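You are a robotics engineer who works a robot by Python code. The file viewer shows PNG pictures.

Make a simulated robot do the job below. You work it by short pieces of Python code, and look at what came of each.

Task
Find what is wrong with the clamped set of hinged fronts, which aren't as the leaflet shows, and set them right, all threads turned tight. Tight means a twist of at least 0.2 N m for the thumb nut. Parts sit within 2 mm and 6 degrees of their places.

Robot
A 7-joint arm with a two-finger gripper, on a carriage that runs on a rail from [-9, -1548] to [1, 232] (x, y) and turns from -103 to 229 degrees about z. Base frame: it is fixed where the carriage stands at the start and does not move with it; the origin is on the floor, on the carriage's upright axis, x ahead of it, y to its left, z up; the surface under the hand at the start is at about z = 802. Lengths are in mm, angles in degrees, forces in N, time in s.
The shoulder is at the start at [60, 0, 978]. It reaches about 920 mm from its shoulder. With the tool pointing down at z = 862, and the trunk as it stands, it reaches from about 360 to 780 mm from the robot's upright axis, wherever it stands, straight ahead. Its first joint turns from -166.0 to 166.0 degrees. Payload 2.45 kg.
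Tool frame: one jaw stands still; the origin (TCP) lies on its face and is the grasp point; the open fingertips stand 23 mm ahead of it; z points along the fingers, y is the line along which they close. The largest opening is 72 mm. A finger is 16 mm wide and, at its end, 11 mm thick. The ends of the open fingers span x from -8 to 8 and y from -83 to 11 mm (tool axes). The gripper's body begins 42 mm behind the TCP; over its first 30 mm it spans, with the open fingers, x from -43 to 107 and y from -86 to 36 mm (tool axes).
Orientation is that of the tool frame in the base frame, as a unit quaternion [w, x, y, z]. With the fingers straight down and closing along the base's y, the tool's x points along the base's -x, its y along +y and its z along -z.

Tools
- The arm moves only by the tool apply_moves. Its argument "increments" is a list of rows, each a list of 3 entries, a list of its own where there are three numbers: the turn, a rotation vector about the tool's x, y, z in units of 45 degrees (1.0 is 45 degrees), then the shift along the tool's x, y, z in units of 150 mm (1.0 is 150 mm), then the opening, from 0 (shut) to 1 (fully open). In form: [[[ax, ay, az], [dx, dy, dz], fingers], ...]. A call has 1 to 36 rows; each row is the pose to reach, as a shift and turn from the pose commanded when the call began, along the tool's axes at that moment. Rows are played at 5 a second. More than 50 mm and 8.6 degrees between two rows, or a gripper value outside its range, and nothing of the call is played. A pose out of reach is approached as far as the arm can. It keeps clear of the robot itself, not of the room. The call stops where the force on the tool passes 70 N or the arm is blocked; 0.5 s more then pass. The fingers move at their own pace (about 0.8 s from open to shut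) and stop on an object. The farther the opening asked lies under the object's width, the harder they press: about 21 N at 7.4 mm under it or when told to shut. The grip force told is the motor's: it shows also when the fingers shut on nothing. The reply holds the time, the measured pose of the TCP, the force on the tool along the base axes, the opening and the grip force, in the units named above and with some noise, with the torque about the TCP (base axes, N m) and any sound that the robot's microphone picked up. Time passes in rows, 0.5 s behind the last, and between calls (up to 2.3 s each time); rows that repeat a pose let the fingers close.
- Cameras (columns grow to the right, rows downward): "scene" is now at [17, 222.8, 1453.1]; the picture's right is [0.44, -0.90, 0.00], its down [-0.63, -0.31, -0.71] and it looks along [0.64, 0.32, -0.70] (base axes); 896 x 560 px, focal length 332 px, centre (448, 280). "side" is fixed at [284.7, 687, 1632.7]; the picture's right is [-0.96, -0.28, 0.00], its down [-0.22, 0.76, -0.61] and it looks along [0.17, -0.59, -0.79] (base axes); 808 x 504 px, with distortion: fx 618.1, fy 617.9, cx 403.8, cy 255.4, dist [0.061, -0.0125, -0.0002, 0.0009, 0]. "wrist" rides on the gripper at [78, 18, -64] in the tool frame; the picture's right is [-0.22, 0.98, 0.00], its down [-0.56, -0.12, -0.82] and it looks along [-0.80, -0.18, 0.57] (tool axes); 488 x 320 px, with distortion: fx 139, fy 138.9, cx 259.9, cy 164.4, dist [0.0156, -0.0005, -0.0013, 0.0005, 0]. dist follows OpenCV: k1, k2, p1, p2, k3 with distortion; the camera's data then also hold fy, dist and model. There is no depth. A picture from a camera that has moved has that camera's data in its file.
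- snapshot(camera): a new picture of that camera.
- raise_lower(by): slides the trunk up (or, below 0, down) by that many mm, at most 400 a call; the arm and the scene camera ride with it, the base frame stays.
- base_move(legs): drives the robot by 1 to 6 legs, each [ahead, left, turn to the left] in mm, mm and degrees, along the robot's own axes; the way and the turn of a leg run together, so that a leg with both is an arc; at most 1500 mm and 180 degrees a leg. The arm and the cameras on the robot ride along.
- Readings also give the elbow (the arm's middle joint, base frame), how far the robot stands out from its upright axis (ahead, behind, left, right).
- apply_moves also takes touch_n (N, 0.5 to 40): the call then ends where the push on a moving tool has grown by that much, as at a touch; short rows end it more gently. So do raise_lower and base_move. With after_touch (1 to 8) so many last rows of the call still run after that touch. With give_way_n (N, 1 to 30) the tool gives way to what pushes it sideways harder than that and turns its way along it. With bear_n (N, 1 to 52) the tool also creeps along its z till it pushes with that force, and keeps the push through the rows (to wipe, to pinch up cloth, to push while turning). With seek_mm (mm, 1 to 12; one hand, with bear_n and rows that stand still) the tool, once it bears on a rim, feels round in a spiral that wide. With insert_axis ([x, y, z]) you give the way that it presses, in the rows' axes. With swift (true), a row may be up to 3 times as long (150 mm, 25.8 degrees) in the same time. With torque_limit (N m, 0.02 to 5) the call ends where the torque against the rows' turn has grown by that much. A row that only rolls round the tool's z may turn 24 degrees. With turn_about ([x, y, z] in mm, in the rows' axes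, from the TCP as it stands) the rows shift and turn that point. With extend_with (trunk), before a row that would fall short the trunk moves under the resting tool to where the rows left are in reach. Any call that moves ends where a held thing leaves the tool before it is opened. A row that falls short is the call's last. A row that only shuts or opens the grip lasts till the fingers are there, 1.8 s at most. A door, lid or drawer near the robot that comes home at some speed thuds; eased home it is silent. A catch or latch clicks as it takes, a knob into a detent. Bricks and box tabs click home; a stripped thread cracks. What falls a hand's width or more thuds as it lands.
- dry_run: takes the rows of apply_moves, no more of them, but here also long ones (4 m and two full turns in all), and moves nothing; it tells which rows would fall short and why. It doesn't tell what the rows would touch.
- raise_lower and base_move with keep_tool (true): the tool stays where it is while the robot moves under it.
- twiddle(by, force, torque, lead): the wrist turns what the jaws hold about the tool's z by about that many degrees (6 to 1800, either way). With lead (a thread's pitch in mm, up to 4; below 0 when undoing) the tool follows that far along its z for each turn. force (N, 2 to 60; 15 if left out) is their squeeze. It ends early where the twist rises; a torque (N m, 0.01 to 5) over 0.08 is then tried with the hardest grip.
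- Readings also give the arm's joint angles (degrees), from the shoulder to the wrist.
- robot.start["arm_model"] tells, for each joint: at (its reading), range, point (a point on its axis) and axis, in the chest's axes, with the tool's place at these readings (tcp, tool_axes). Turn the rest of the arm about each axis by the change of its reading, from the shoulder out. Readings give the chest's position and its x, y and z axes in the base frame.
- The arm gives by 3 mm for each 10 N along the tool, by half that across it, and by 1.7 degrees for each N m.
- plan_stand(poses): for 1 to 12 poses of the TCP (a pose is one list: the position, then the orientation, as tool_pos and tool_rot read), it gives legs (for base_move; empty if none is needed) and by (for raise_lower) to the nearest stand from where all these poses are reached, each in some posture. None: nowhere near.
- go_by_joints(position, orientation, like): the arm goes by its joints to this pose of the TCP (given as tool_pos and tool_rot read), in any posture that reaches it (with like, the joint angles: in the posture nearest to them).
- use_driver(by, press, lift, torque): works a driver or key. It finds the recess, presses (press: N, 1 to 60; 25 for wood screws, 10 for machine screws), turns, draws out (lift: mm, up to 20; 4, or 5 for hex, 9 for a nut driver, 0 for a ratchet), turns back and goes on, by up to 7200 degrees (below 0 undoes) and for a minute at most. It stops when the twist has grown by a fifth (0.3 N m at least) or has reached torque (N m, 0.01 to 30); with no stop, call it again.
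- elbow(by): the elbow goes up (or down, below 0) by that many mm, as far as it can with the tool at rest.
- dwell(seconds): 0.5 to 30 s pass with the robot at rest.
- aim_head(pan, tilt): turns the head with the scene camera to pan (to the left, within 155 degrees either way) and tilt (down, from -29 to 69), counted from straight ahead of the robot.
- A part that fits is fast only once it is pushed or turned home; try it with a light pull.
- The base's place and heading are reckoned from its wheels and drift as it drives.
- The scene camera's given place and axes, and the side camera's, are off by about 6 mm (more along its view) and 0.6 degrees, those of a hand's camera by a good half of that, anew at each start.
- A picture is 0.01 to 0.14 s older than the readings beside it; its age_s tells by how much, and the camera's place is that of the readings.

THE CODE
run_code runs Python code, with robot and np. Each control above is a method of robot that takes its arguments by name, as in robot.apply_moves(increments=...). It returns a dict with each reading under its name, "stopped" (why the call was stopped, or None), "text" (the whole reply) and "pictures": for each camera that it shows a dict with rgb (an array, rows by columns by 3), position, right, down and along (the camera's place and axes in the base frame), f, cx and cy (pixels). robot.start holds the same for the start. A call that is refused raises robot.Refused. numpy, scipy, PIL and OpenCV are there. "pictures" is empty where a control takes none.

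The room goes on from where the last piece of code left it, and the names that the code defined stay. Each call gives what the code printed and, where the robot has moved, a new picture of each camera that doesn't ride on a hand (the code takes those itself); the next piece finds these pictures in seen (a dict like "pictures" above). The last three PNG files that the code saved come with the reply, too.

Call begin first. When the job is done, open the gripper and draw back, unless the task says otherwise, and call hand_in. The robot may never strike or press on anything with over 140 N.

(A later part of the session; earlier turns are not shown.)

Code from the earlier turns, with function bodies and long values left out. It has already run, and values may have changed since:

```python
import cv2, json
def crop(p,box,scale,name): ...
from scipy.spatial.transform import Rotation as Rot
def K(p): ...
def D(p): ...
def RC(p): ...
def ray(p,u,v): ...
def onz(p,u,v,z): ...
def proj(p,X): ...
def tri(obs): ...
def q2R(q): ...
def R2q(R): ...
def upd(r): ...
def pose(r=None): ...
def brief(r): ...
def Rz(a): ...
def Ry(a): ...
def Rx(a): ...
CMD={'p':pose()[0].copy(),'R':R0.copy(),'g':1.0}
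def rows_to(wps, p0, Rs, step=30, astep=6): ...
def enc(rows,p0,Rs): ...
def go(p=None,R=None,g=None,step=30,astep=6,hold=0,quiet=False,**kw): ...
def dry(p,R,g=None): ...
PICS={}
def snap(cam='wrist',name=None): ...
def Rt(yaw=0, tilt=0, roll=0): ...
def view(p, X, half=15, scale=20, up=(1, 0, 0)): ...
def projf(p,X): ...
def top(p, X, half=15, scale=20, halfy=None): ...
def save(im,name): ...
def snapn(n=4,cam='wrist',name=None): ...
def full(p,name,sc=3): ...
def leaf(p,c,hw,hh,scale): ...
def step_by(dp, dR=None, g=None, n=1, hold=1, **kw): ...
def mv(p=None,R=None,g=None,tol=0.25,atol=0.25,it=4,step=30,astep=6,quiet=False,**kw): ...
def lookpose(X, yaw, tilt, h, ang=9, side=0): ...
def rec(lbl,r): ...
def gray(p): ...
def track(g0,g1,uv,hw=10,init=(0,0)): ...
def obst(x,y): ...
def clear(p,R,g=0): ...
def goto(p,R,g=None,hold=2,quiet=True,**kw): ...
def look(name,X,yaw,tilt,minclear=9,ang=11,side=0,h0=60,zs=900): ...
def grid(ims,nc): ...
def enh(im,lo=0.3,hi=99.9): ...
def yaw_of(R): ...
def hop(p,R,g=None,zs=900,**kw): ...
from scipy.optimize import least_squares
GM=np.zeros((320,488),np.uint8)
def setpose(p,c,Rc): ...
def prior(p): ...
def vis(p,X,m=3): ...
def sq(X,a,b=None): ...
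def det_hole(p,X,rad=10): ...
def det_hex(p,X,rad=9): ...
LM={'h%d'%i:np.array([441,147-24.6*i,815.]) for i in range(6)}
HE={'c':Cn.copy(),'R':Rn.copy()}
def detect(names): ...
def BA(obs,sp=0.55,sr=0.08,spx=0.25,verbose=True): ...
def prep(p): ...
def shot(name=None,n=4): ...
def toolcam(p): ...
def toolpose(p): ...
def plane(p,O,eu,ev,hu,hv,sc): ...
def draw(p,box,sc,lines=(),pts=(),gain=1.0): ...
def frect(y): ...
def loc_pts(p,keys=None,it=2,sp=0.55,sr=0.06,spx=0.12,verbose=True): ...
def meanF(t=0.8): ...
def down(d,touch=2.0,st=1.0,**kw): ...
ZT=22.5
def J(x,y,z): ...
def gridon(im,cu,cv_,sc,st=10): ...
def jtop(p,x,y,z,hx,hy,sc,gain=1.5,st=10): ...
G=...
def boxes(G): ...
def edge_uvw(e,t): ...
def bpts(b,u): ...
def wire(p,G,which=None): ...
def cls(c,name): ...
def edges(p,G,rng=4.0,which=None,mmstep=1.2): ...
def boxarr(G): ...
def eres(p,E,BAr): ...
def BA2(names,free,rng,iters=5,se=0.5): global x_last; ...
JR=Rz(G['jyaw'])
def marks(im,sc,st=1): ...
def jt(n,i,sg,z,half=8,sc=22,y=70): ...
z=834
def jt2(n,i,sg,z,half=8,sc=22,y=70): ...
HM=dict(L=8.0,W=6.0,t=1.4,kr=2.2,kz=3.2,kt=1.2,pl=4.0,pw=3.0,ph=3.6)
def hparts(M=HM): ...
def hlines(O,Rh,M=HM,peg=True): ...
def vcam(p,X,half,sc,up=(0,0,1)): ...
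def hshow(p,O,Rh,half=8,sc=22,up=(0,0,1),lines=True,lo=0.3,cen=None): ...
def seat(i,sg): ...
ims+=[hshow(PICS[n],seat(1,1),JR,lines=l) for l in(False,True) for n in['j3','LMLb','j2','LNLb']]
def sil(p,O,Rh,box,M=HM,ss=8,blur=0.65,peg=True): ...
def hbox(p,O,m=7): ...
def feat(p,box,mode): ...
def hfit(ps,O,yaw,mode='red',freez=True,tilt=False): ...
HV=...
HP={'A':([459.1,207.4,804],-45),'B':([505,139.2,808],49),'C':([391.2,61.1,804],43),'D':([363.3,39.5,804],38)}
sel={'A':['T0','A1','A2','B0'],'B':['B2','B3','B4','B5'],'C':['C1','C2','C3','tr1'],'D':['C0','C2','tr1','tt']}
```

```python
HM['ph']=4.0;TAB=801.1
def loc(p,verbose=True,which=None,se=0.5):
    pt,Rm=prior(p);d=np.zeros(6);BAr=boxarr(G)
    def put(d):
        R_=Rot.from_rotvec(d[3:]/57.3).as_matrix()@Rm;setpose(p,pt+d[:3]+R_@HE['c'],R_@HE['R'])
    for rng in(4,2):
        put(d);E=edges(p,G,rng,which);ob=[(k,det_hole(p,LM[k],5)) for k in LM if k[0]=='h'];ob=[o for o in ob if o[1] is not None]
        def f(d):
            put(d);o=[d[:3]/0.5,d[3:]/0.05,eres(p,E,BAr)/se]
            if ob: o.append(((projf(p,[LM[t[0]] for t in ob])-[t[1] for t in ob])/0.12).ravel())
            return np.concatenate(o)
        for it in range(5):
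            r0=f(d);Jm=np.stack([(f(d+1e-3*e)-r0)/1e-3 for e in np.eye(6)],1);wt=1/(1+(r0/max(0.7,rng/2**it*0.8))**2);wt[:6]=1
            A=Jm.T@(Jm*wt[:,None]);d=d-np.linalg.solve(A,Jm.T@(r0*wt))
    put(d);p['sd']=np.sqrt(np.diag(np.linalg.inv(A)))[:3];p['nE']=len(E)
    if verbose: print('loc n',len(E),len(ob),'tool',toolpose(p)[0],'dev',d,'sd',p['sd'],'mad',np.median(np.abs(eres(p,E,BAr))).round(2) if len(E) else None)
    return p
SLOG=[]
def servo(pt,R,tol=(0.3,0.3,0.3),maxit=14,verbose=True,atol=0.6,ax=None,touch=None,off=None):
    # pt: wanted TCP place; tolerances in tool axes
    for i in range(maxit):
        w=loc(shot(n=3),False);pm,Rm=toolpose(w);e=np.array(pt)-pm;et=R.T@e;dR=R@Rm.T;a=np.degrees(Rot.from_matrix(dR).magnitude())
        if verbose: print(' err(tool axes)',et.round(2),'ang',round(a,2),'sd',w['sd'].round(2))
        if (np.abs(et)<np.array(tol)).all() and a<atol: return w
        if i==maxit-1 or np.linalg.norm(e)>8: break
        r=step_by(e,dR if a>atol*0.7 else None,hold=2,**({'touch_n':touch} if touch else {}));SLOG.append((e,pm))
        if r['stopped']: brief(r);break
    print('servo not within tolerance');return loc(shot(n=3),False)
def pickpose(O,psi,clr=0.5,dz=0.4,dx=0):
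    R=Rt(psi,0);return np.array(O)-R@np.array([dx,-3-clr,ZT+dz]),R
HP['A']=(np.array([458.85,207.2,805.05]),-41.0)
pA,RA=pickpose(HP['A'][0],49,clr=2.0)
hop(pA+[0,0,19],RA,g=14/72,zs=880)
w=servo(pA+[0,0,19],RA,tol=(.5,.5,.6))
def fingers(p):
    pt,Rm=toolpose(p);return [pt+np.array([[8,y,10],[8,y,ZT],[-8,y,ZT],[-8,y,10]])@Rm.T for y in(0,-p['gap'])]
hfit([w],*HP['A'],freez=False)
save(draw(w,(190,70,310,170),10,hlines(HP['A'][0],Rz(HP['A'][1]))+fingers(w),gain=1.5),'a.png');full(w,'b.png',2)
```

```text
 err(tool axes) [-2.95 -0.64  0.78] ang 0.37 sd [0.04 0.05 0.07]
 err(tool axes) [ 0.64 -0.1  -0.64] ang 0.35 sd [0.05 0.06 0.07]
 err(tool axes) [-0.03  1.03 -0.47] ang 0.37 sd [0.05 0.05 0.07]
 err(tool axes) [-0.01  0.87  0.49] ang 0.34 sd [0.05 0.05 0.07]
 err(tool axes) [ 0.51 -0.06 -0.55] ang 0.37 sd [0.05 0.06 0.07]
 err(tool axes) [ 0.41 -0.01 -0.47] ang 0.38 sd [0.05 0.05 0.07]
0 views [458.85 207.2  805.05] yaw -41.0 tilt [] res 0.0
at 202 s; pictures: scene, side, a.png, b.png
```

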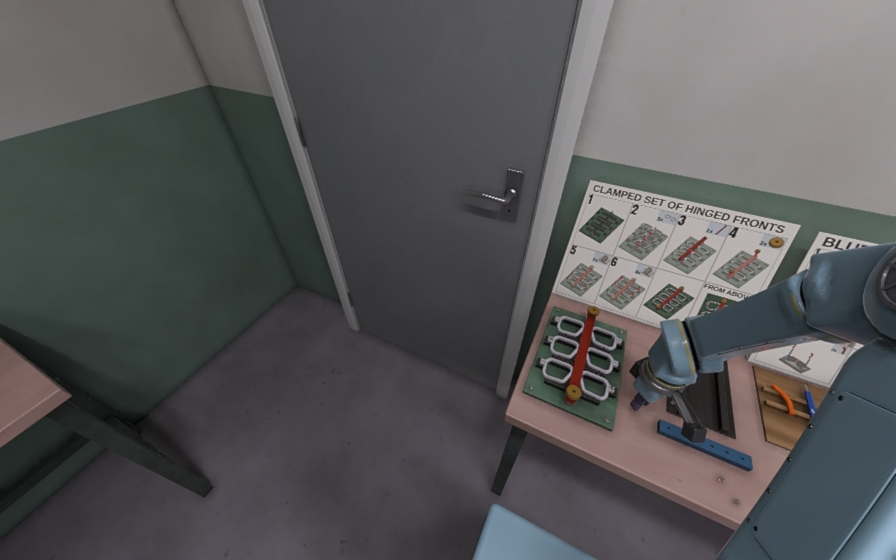

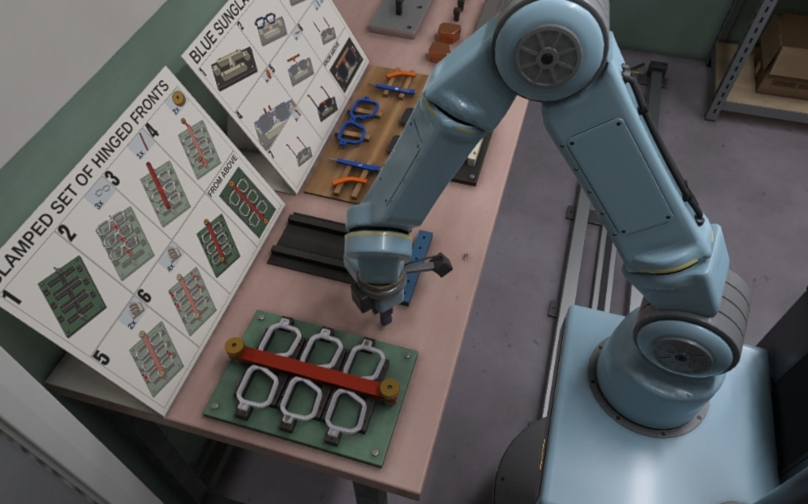

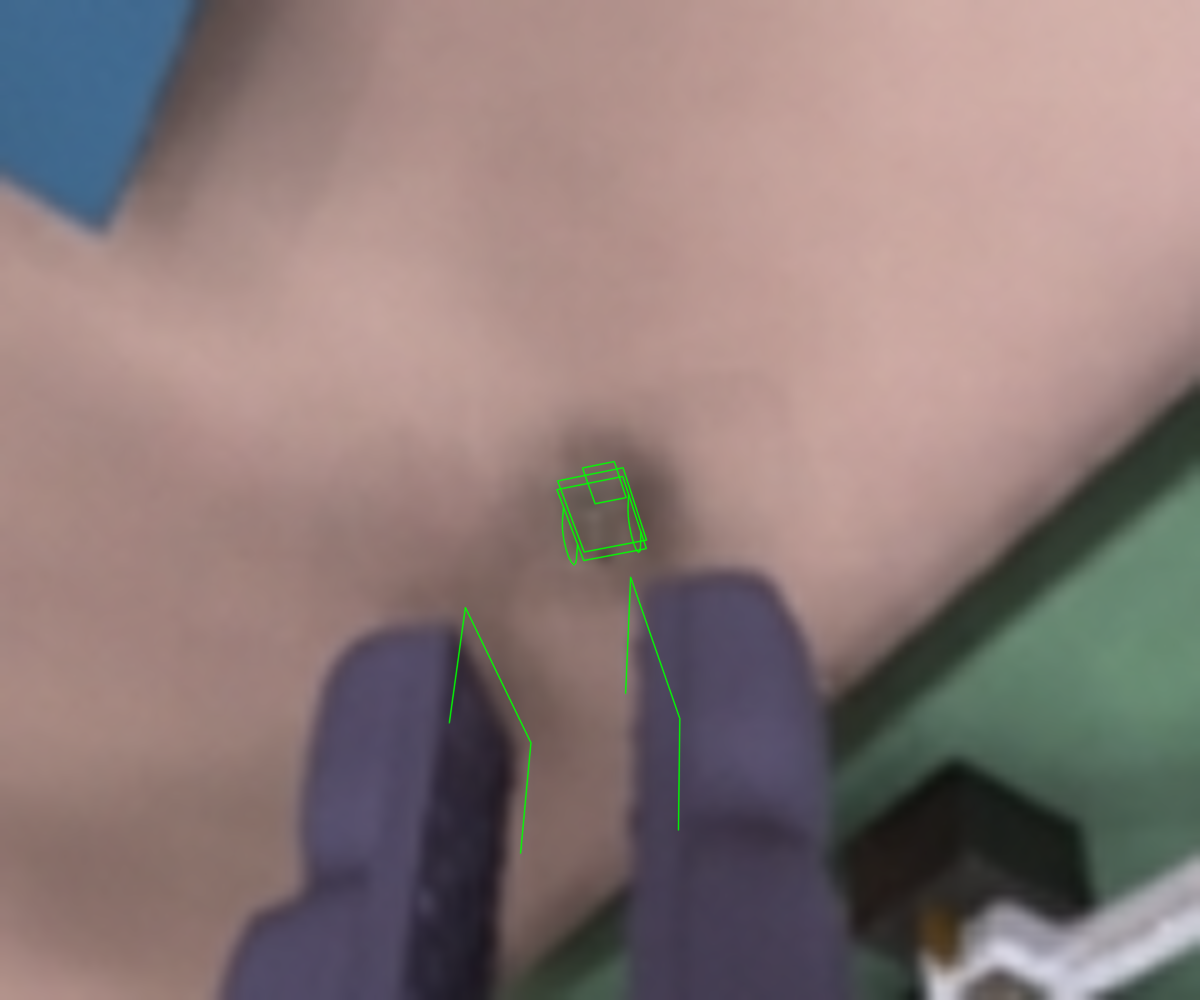

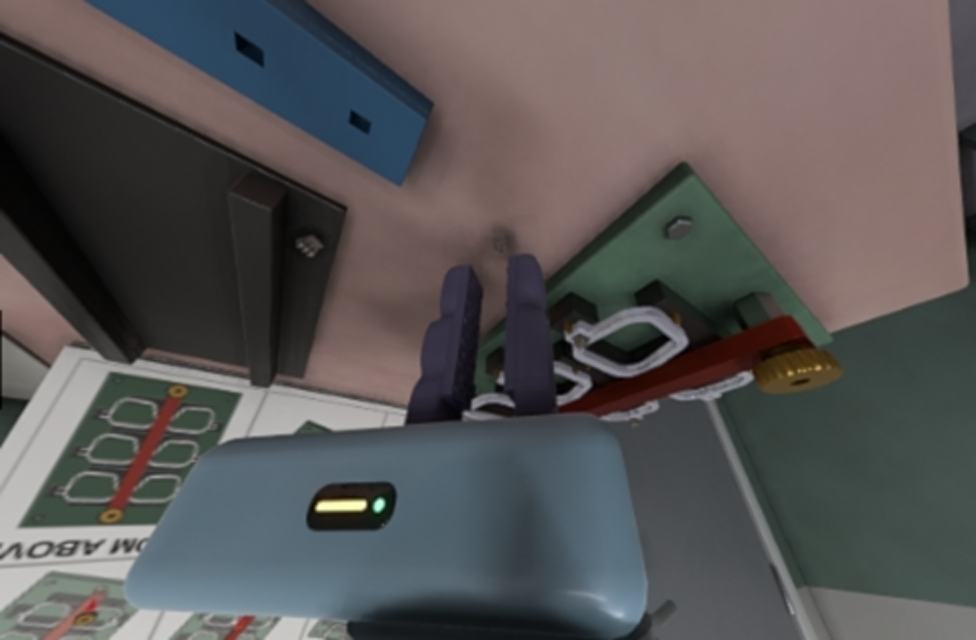

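```python
pm,Rm=toolpose(w);r=step_by(pA+[0,0,7.5]-pm,n=3,hold=2)
w=servo(pA+[0,0,7.5],RA,tol=(.6,.6,.8))
pm,Rm=toolpose(w);r=step_by(pA-pm,n=4,hold=2);brief(r)
w=loc(shot());print(RA.T@(pA-toolpose(w)[0]))
def closeup(w,O,Rh,name='a.png',box=(222,108,282,163),sc=12,extra=()):
    a=dict(w);a['rgb']=w['rgb'].copy();u0,v0,u1,v1=box;c=w['rgb'][v0:v1,u0:u1];lo,hi=np.percentile(c,[0.5,99.8]);a['rgb']=(w['rgb']-lo)/(hi-lo)*240+10
    im=np.hstack([draw(a,box,sc),draw(a,box,sc,hlines(O,Rh)+fingers(w)+list(extra))])
    if name: save(im,name)
    return im
closeup(w,HP['A'][0],Rz(HP['A'][1]));
```

```text
err(tool axes) [-0.32  0.03  0.17] ang 0.43 sd [0.05 0.05 0.07]
t 203.9 stop None pos [454.1, 210.7, 828.4] rot [-0.001, -0.417, 0.909, 0.002] F [0.3, 0.2, 0.2] T [0.0, 0.02, -0.06] gap 13.6 gf 0.0
loc n 270 2 tool [455.026 210.451 828.624] dev [ 0.829 -0.015 -0.662  0.063 -0.006 -0.062] sd [0.054 0.055 0.069] mad 0.22
[-0.055 -0.019  0.674]
at 204 s; pictures: scene, side, a.png
```

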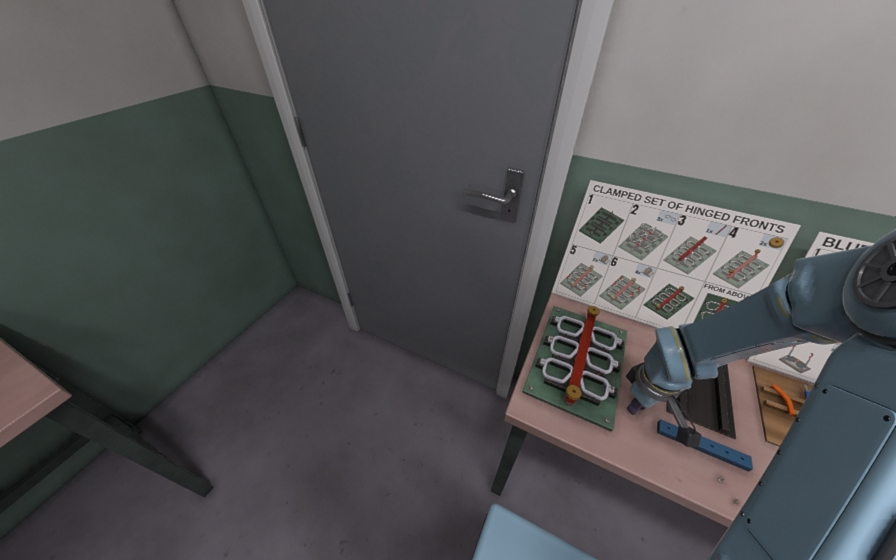

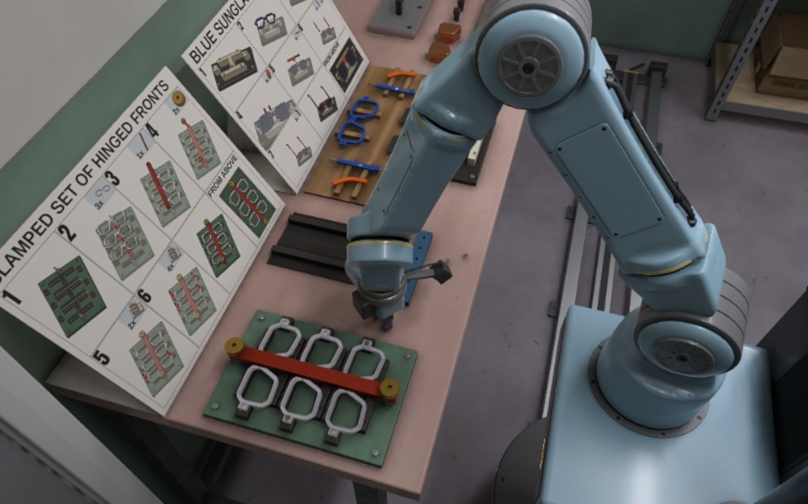

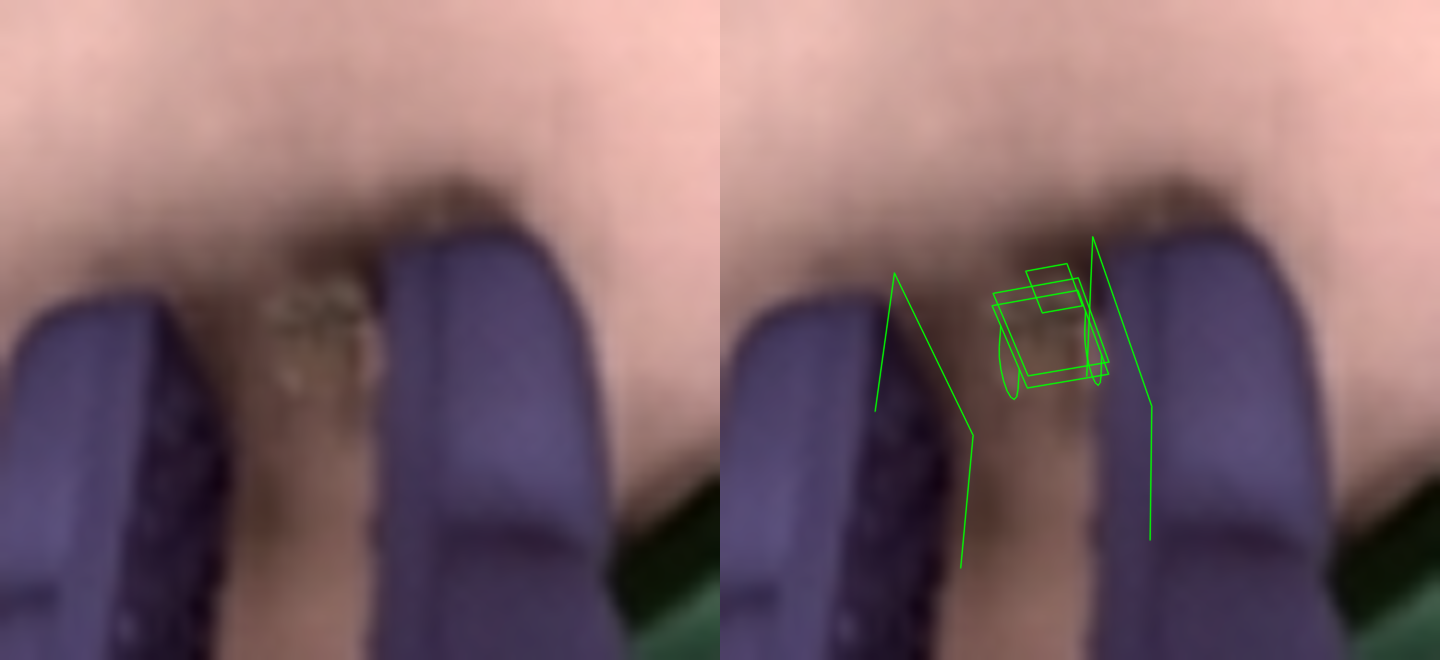

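```python
pA2,RA=pickpose(HP['A'][0],49,clr=0.45,dz=0.3)
w=servo(pA2,RA,tol=(.6,.4,.4),atol=0.8)
im1=closeup(w,HP['A'][0],Rz(HP['A'][1]),None)
for gmm in(10.3,7.0):
    r=step_by([0,0,0],g=gmm/72,hold=2);brief(r)
w2=loc(shot());im2=closeup(w2,HP['A'][0],Rz(HP['A'][1]),None)
save(np.vstack([im1,im2]),'a.png')
```

```text
err(tool axes) [-0.09 -1.54  0.79] ang 0.39 sd [0.05 0.05 0.07]
 err(tool axes) [-0.6  -0.5  -0.17] ang 0.45 sd [0.06 0.04 0.07]
 err(tool axes) [ 0.29 -0.28  0.88] ang 0.41 sd [0.05 0.05 0.07]
 err(tool axes) [ 0.31 -0.23 -0.11] ang 0.44 sd [0.05 0.04 0.07]
t 206.9 stop None pos [455.4, 211.2, 828.4] rot [-0.002, -0.417, 0.909, 0.002] F [-0.6, -0.4, -1.0] T [0.03, -0.01, 0.03] gap 9.6 gf 0.0
t 207.7 stop None pos [455.4, 211.2, 828.4] rot [-0.002, -0.417, 0.909, 0.002] F [0.5, 0.3, 0.6] T [0.01, 0.02, -0.04] gap 6.5 gf 0.0
loc n 266 2 tool [456.295 209.924 827.669] dev [ 1.071 -0.655 -0.666  0.046 -0.019 -0.06 ] sd [0.054 0.053 0.071] mad 0.24
at 208 s; pictures: scene, side, a.png
```

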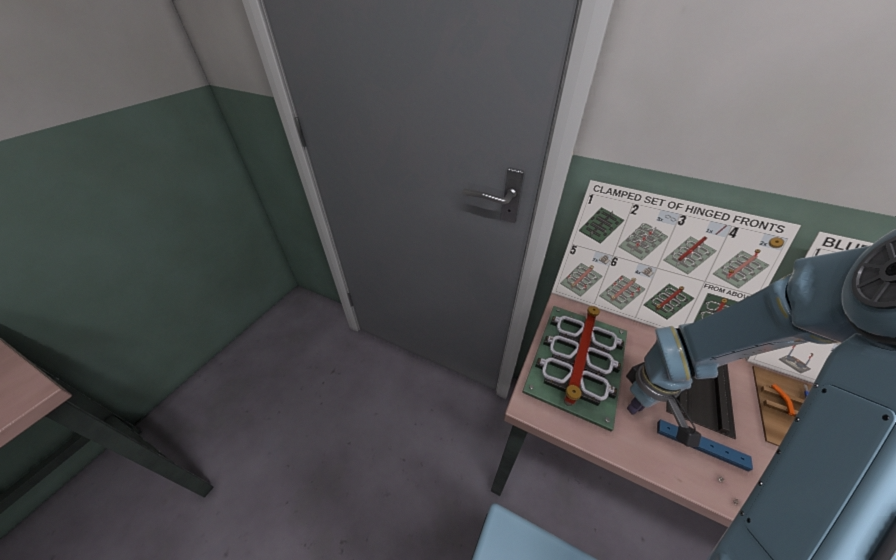

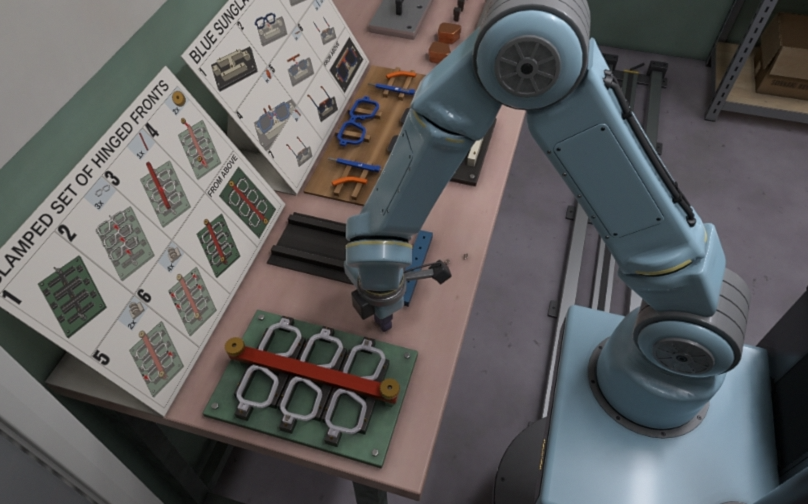

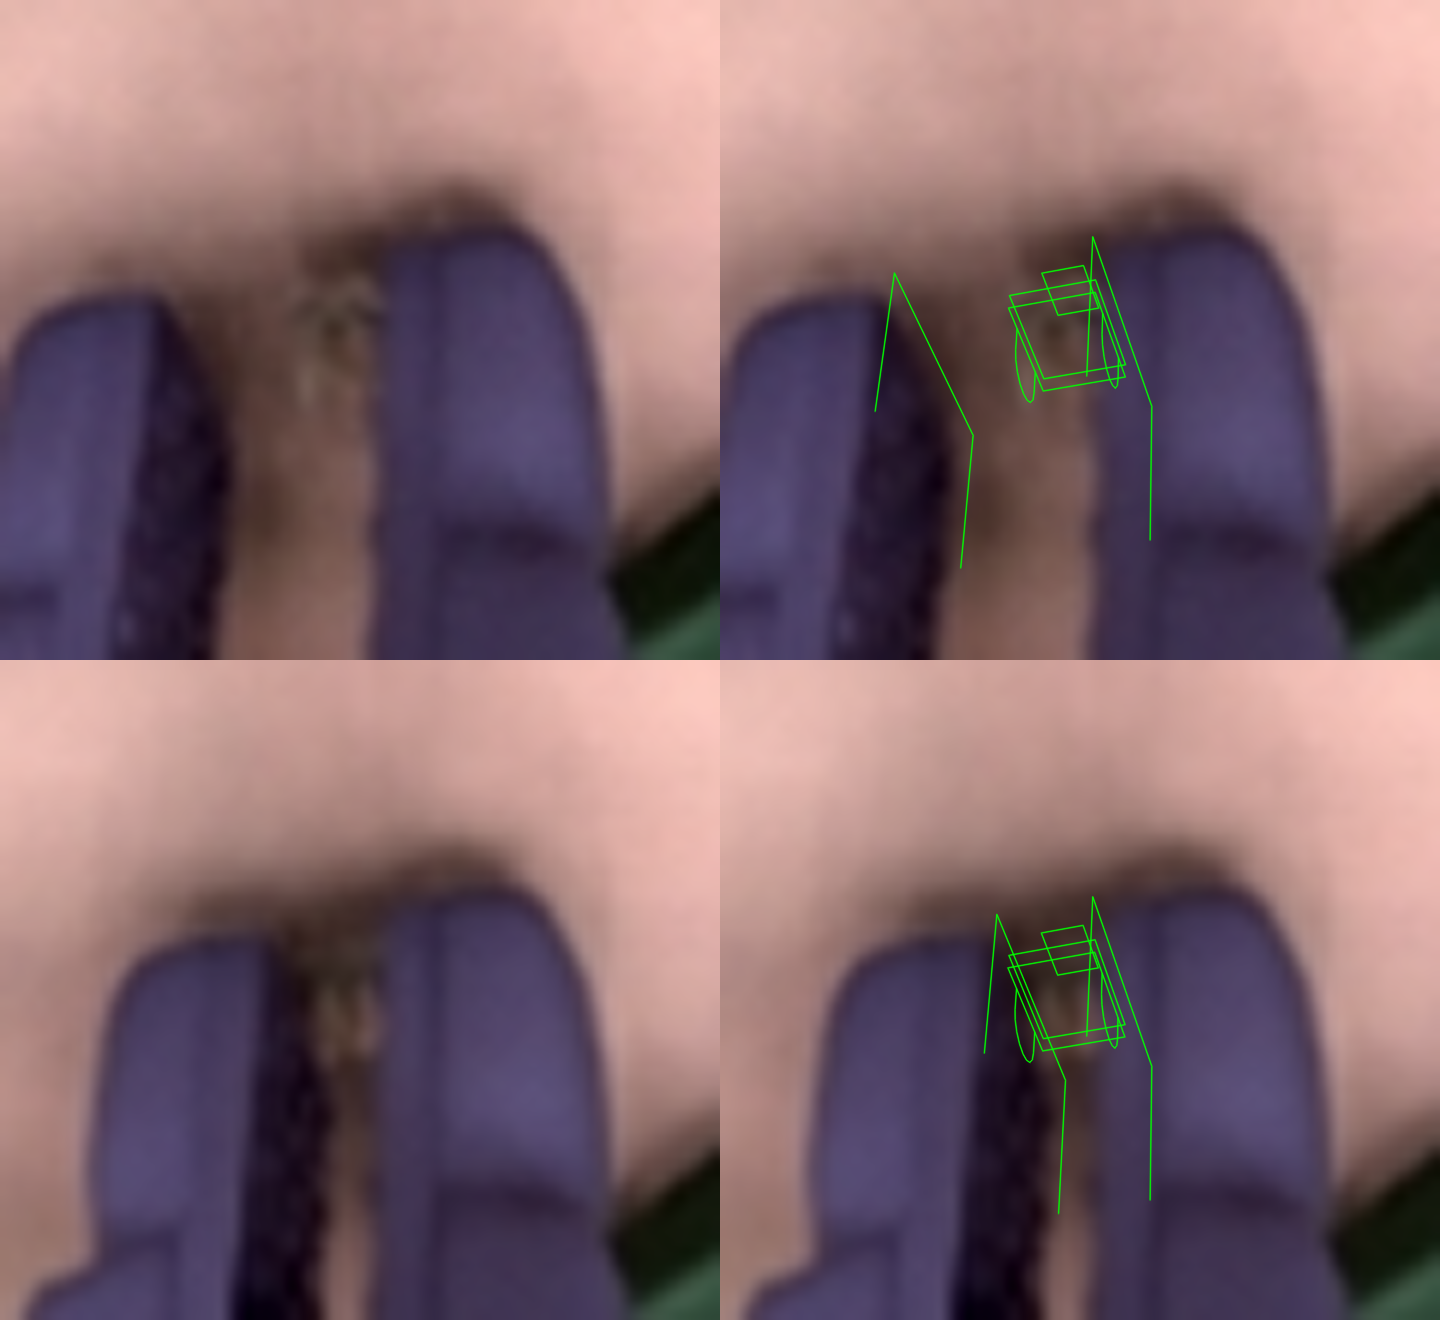

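```python
r=step_by([0,0,0],g=3.5/72,hold=2);brief(r)
r=step_by([0,0,0],g=0,hold=3);brief(r);print(r['text'])
w=loc(shot());pm,Rm=toolpose(w);Oh=Rm.T@(HP['A'][0]-pm);print('hinge in tool',Oh)
im1=closeup(w,HP['A'][0],Rz(HP['A'][1]),None)
r=step_by([0,0,25],n=6,hold=2);brief(r)
w=loc(shot());pm,Rm=toolpose(w)
RH=np.array([[0,1,0],[1,0,0],[0,0,-1.]])  # hinge axes in the tool frame
im2=closeup(w,pm+Rm@[Oh[0],-w['gap']/2,Oh[2]],Rm@RH,None)
save(np.vstack([im1,im2]),'a.png')
```

```text
t 208.8 stop None pos [455.4, 211.2, 828.4] rot [-0.002, -0.417, 0.909, 0.002] F [0.0, 0.8, 0.7] T [0.01, 0.01, -0.02] gap 6.1 gf 15.6
t 209.8 stop None pos [455.4, 211.2, 828.4] rot [-0.002, -0.417, 0.909, 0.003] F [0.3, 0.5, 1.2] T [0.0, 0.0, -0.01] gap 6.1 gf 20.5
time_s: 209.8
tool_pos: [455.4, 211.2, 828.4]
tool_rot: [-0.002, -0.417, 0.909, 0.003]
contact_force: [0.3, 0.5, 1.2]
mean force: [-0.25, -0.18, -0.05]
wrist_torque: [0.0, 0.0, -0.01]
finger_gap: 6.1
gripper_force: 20.5
joint angles: [9.1, 33.1, 14.1, 127.7, -27.2, 25.0, -33.1]
elbow: [312.7, 165.1, 1300.9]
joints allow a turn about the tool's z of: [360.0, -170.0]
trunk travel left (down, up): [-462.0, 128.0]
robot x, y, heading: [0.2, 193.9, -0.1]
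stands out: [529.0, 228.0, 255.0, 1954.0]
chest position: [1.5, 194.1, 977.9]
chest axes: [[1.0, 0.0, 0.0], [0.0, 1.0, 0.0], [0.0, 0.0, 1.0]]
head pan, tilt: [26.4, 44.5]
loc n 267 2 tool [456.307 209.897 827.696] dev [ 1.098 -0.713 -0.647  0.029 -0.037 -0.055] sd [0.054 0.052 0.069] mad 0.25
hinge in tool [ 0.364 -3.845 22.621]
t 211.5 stop None pos [455.3, 209.6, 852.5] rot [-0.001, -0.416, 0.909, 0.002] F [0.4, 0.7, -0.6] T [0.04, 0.0, -0.03] gap 6.1 gf 20.0
loc n 305 1 tool [456.177 208.857 852.808] dev [ 0.85  -0.45   0.199 -0.016 -0.035 -0.138] sd [0.048 0.052 0.075] mad 0.23
at 212 s; pictures: scene, side, a.png
```

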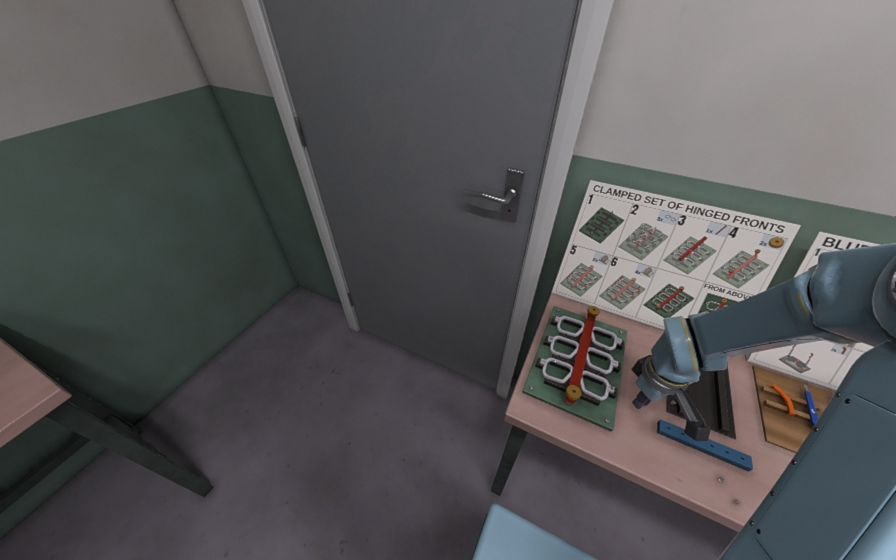

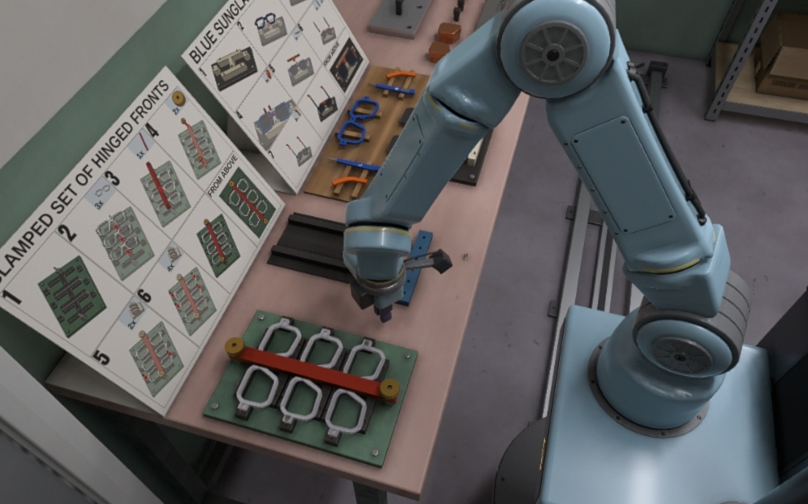

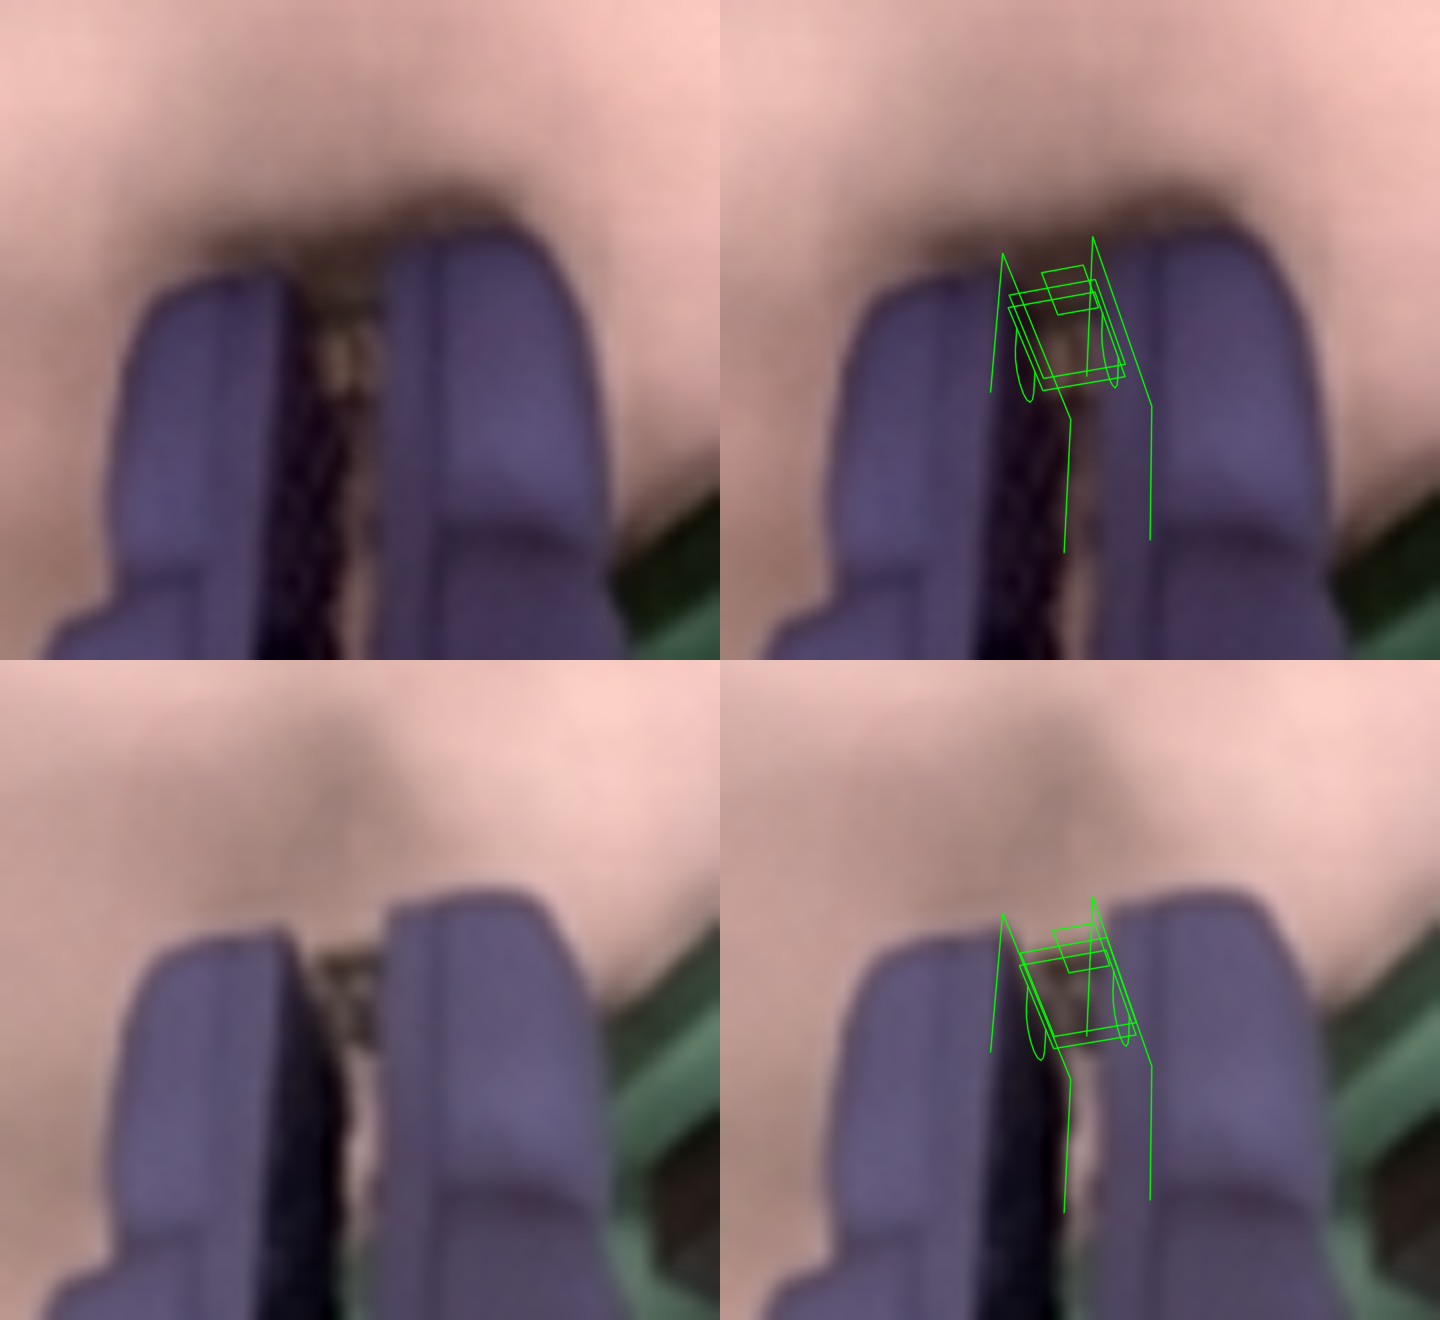

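```python
hop([450,220,1050],Rt(49,0),zs=900)
r=upd(robot.aim_head(pan=0,tilt=25));ps=robot.snapshot(camera='scene')['pictures']['scene'];print({k:v for k,v in ps.items() if k!='rgb'})
def Rshow(a):
    # tool z along +y; a=0: fixed jaw faces the camera, a=90: the side away from the wrist camera faces it
    d=np.array(ps['along']);z=np.array([0,1.,0]);y=-d;y=y-z*(y@z);y/=np.linalg.norm(y);x=np.cross(y,z)
    return np.stack([x,y,z],1)@Rz(-a)
def pshow(R,dist): return np.array(ps['position'])+dist*np.array(ps['along'])-R@[0,-3,23]
print(Rshow(0),Rshow(90),pshow(Rshow(0),120))
CMD['p'],CMD['R']=pose()
wps=[([420,330,1250],Rx(45)@Rt(90,0),0),(pshow(Rshow(0),260),Rshow(0),0),(pshow(Rshow(0),120),Rshow(0),0),(pshow(Rshow(90),120),Rshow(90),0)]
print(robot.dry_run(increments=enc(rows_to(wps,CMD['p'],CMD['R'],60,15),CMD['p'],CMD['R']))['text'])
```

```text
{'position': array([  38.3,  378.9, 1485.3]), 'right': array([-0.001, -1.   ,  0.   ]), 'down': array([-0.423,  0.001, -0.906]), 'along': array([ 0.906, -0.001, -0.423]), 'f': 332.0, 'cx': 448.0, 'cy': 280.0, 'age_s': 0.031}
[[-0.423 -0.906  0.   ]
 [ 0.     0.     1.   ]
 [-0.906  0.423  0.   ]] [[ 0.906 -0.423  0.   ]
 [ 0.     0.     1.   ]
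 [-0.423 -0.906  0.   ]] [ 144.325  355.78  1435.844]
every row is in reach
at 215 s; pictures: scene, side
```

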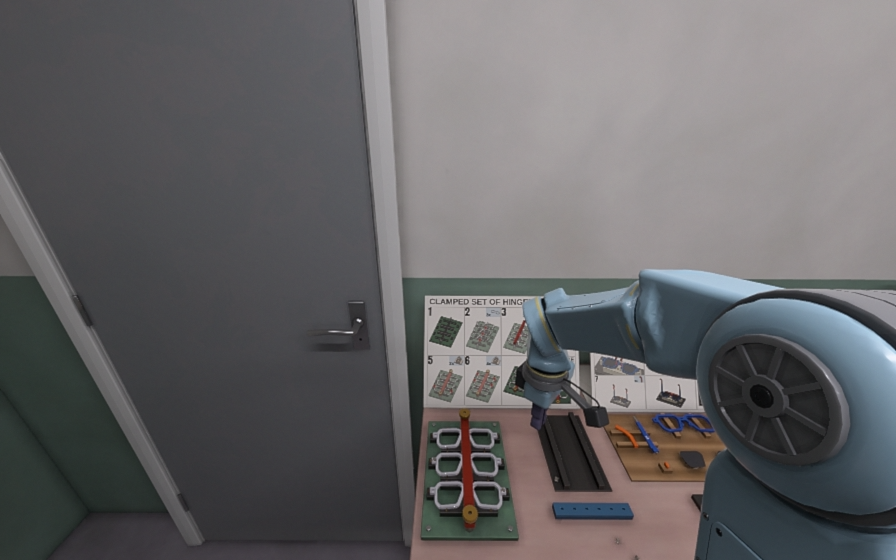

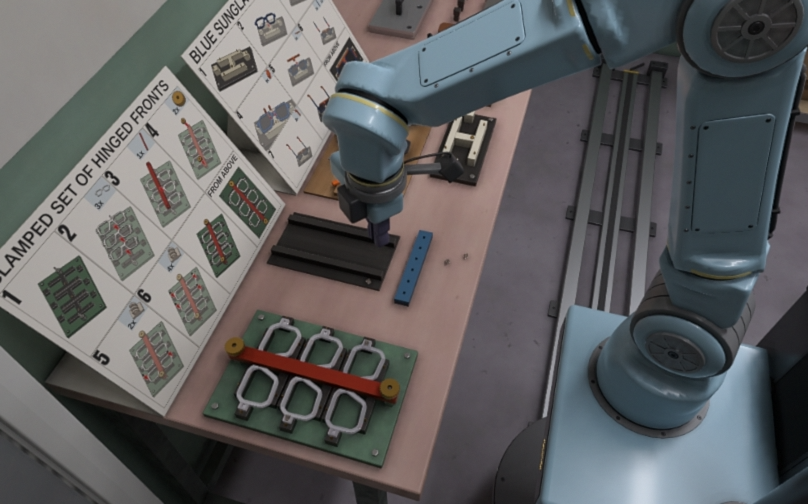

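```python
for p_,R_,g_ in wps[:3]:
    r=goto(p_,R_,step=25);print(r['tool_pos'],r['joint angles'],r['elbow'],r['finger_gap'])
    if r['stopped'] or r['elbow'][2]<1050: break
s1=snapn(4,'scene');crop(np.clip(s1['rgb']*1.3,0,255).astype(np.uint8),(398,230,498,330),9,'a.png')
```

```text
[420.3, 330.0, 1249.5] [23.4, -0.9, 24.1, 98.9, 14.6, 100.9, -126.8] [92.4, 198.1, 1387.8] 6.1
[272.1, 355.9, 1376.7] [28.9, -22.6, 14.1, 117.3, 43.1, 135.7, -120.9] [-42.6, 262.3, 1367.7] 6.1
[141.8, 356.9, 1432.4] [-45.2, -42.9, -11.7, 115.3, 52.3, 67.2, -63.4] [-104.7, 10.5, 1302.0] 6.1
at 226 s; pictures: scene, side, a.png
```

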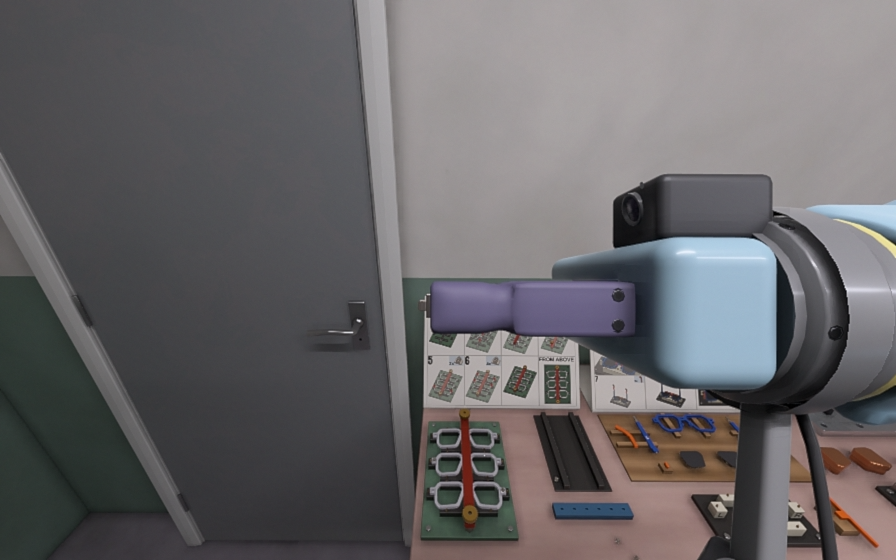

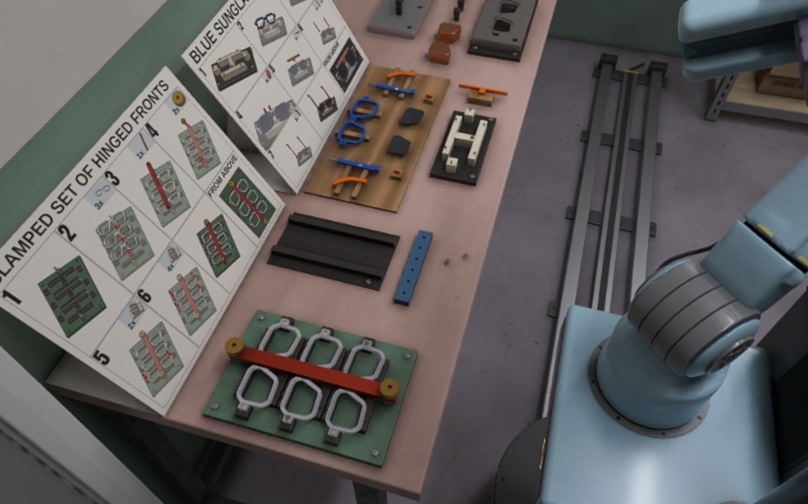

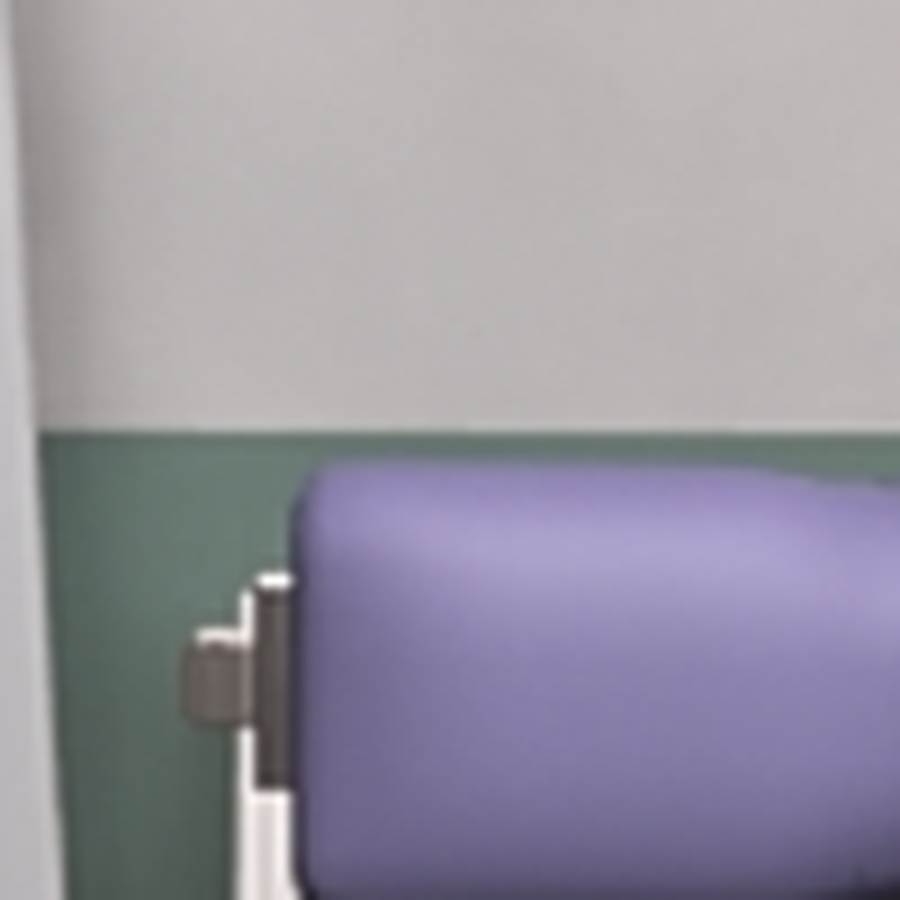

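```python
up_=-np.array(ps['down']);rt_=np.array(ps['right']);al_=np.array(ps['along'])
def centre_off(u,v,dist): return -(u-448)/332*dist*rt_+(v-280)/332*dist*up_
OFF=centre_off(429,306,115)
r=goto(pose()[0]+OFF-20*al_,Rshow(0),step=10);print(r['tool_pos'],r['elbow']);P0show=pose()[0]
s1=snapn(6,'scene');s1['tool']=pose()
hc=P0show+Rshow(0)@[0,-3,23]
r=goto(hc-Rshow(90)@[0,-3,23],Rshow(90),step=10);print(r['tool_pos'],r['joint angles'],r['elbow'])
s2=snapn(6,'scene')
def cr(p,box,sc,gain=1.3): return draw(p,box,sc,gain=gain)
save(np.hstack([cr(s1,(418,240,478,320),12),cr(s2,(418,240,478,320),12)]),'a.png')
```

```text
[127.8, 348.4, 1451.4] [-104.4, -1.8, 1297.9]
[127.9, 350.9, 1447.9] [-74.9, -48.4, -11.6, 112.6, 29.9, 41.7, -120.2] [-3.5, -78.1, 1278.5]
at 231 s; pictures: scene, side, a.png
```

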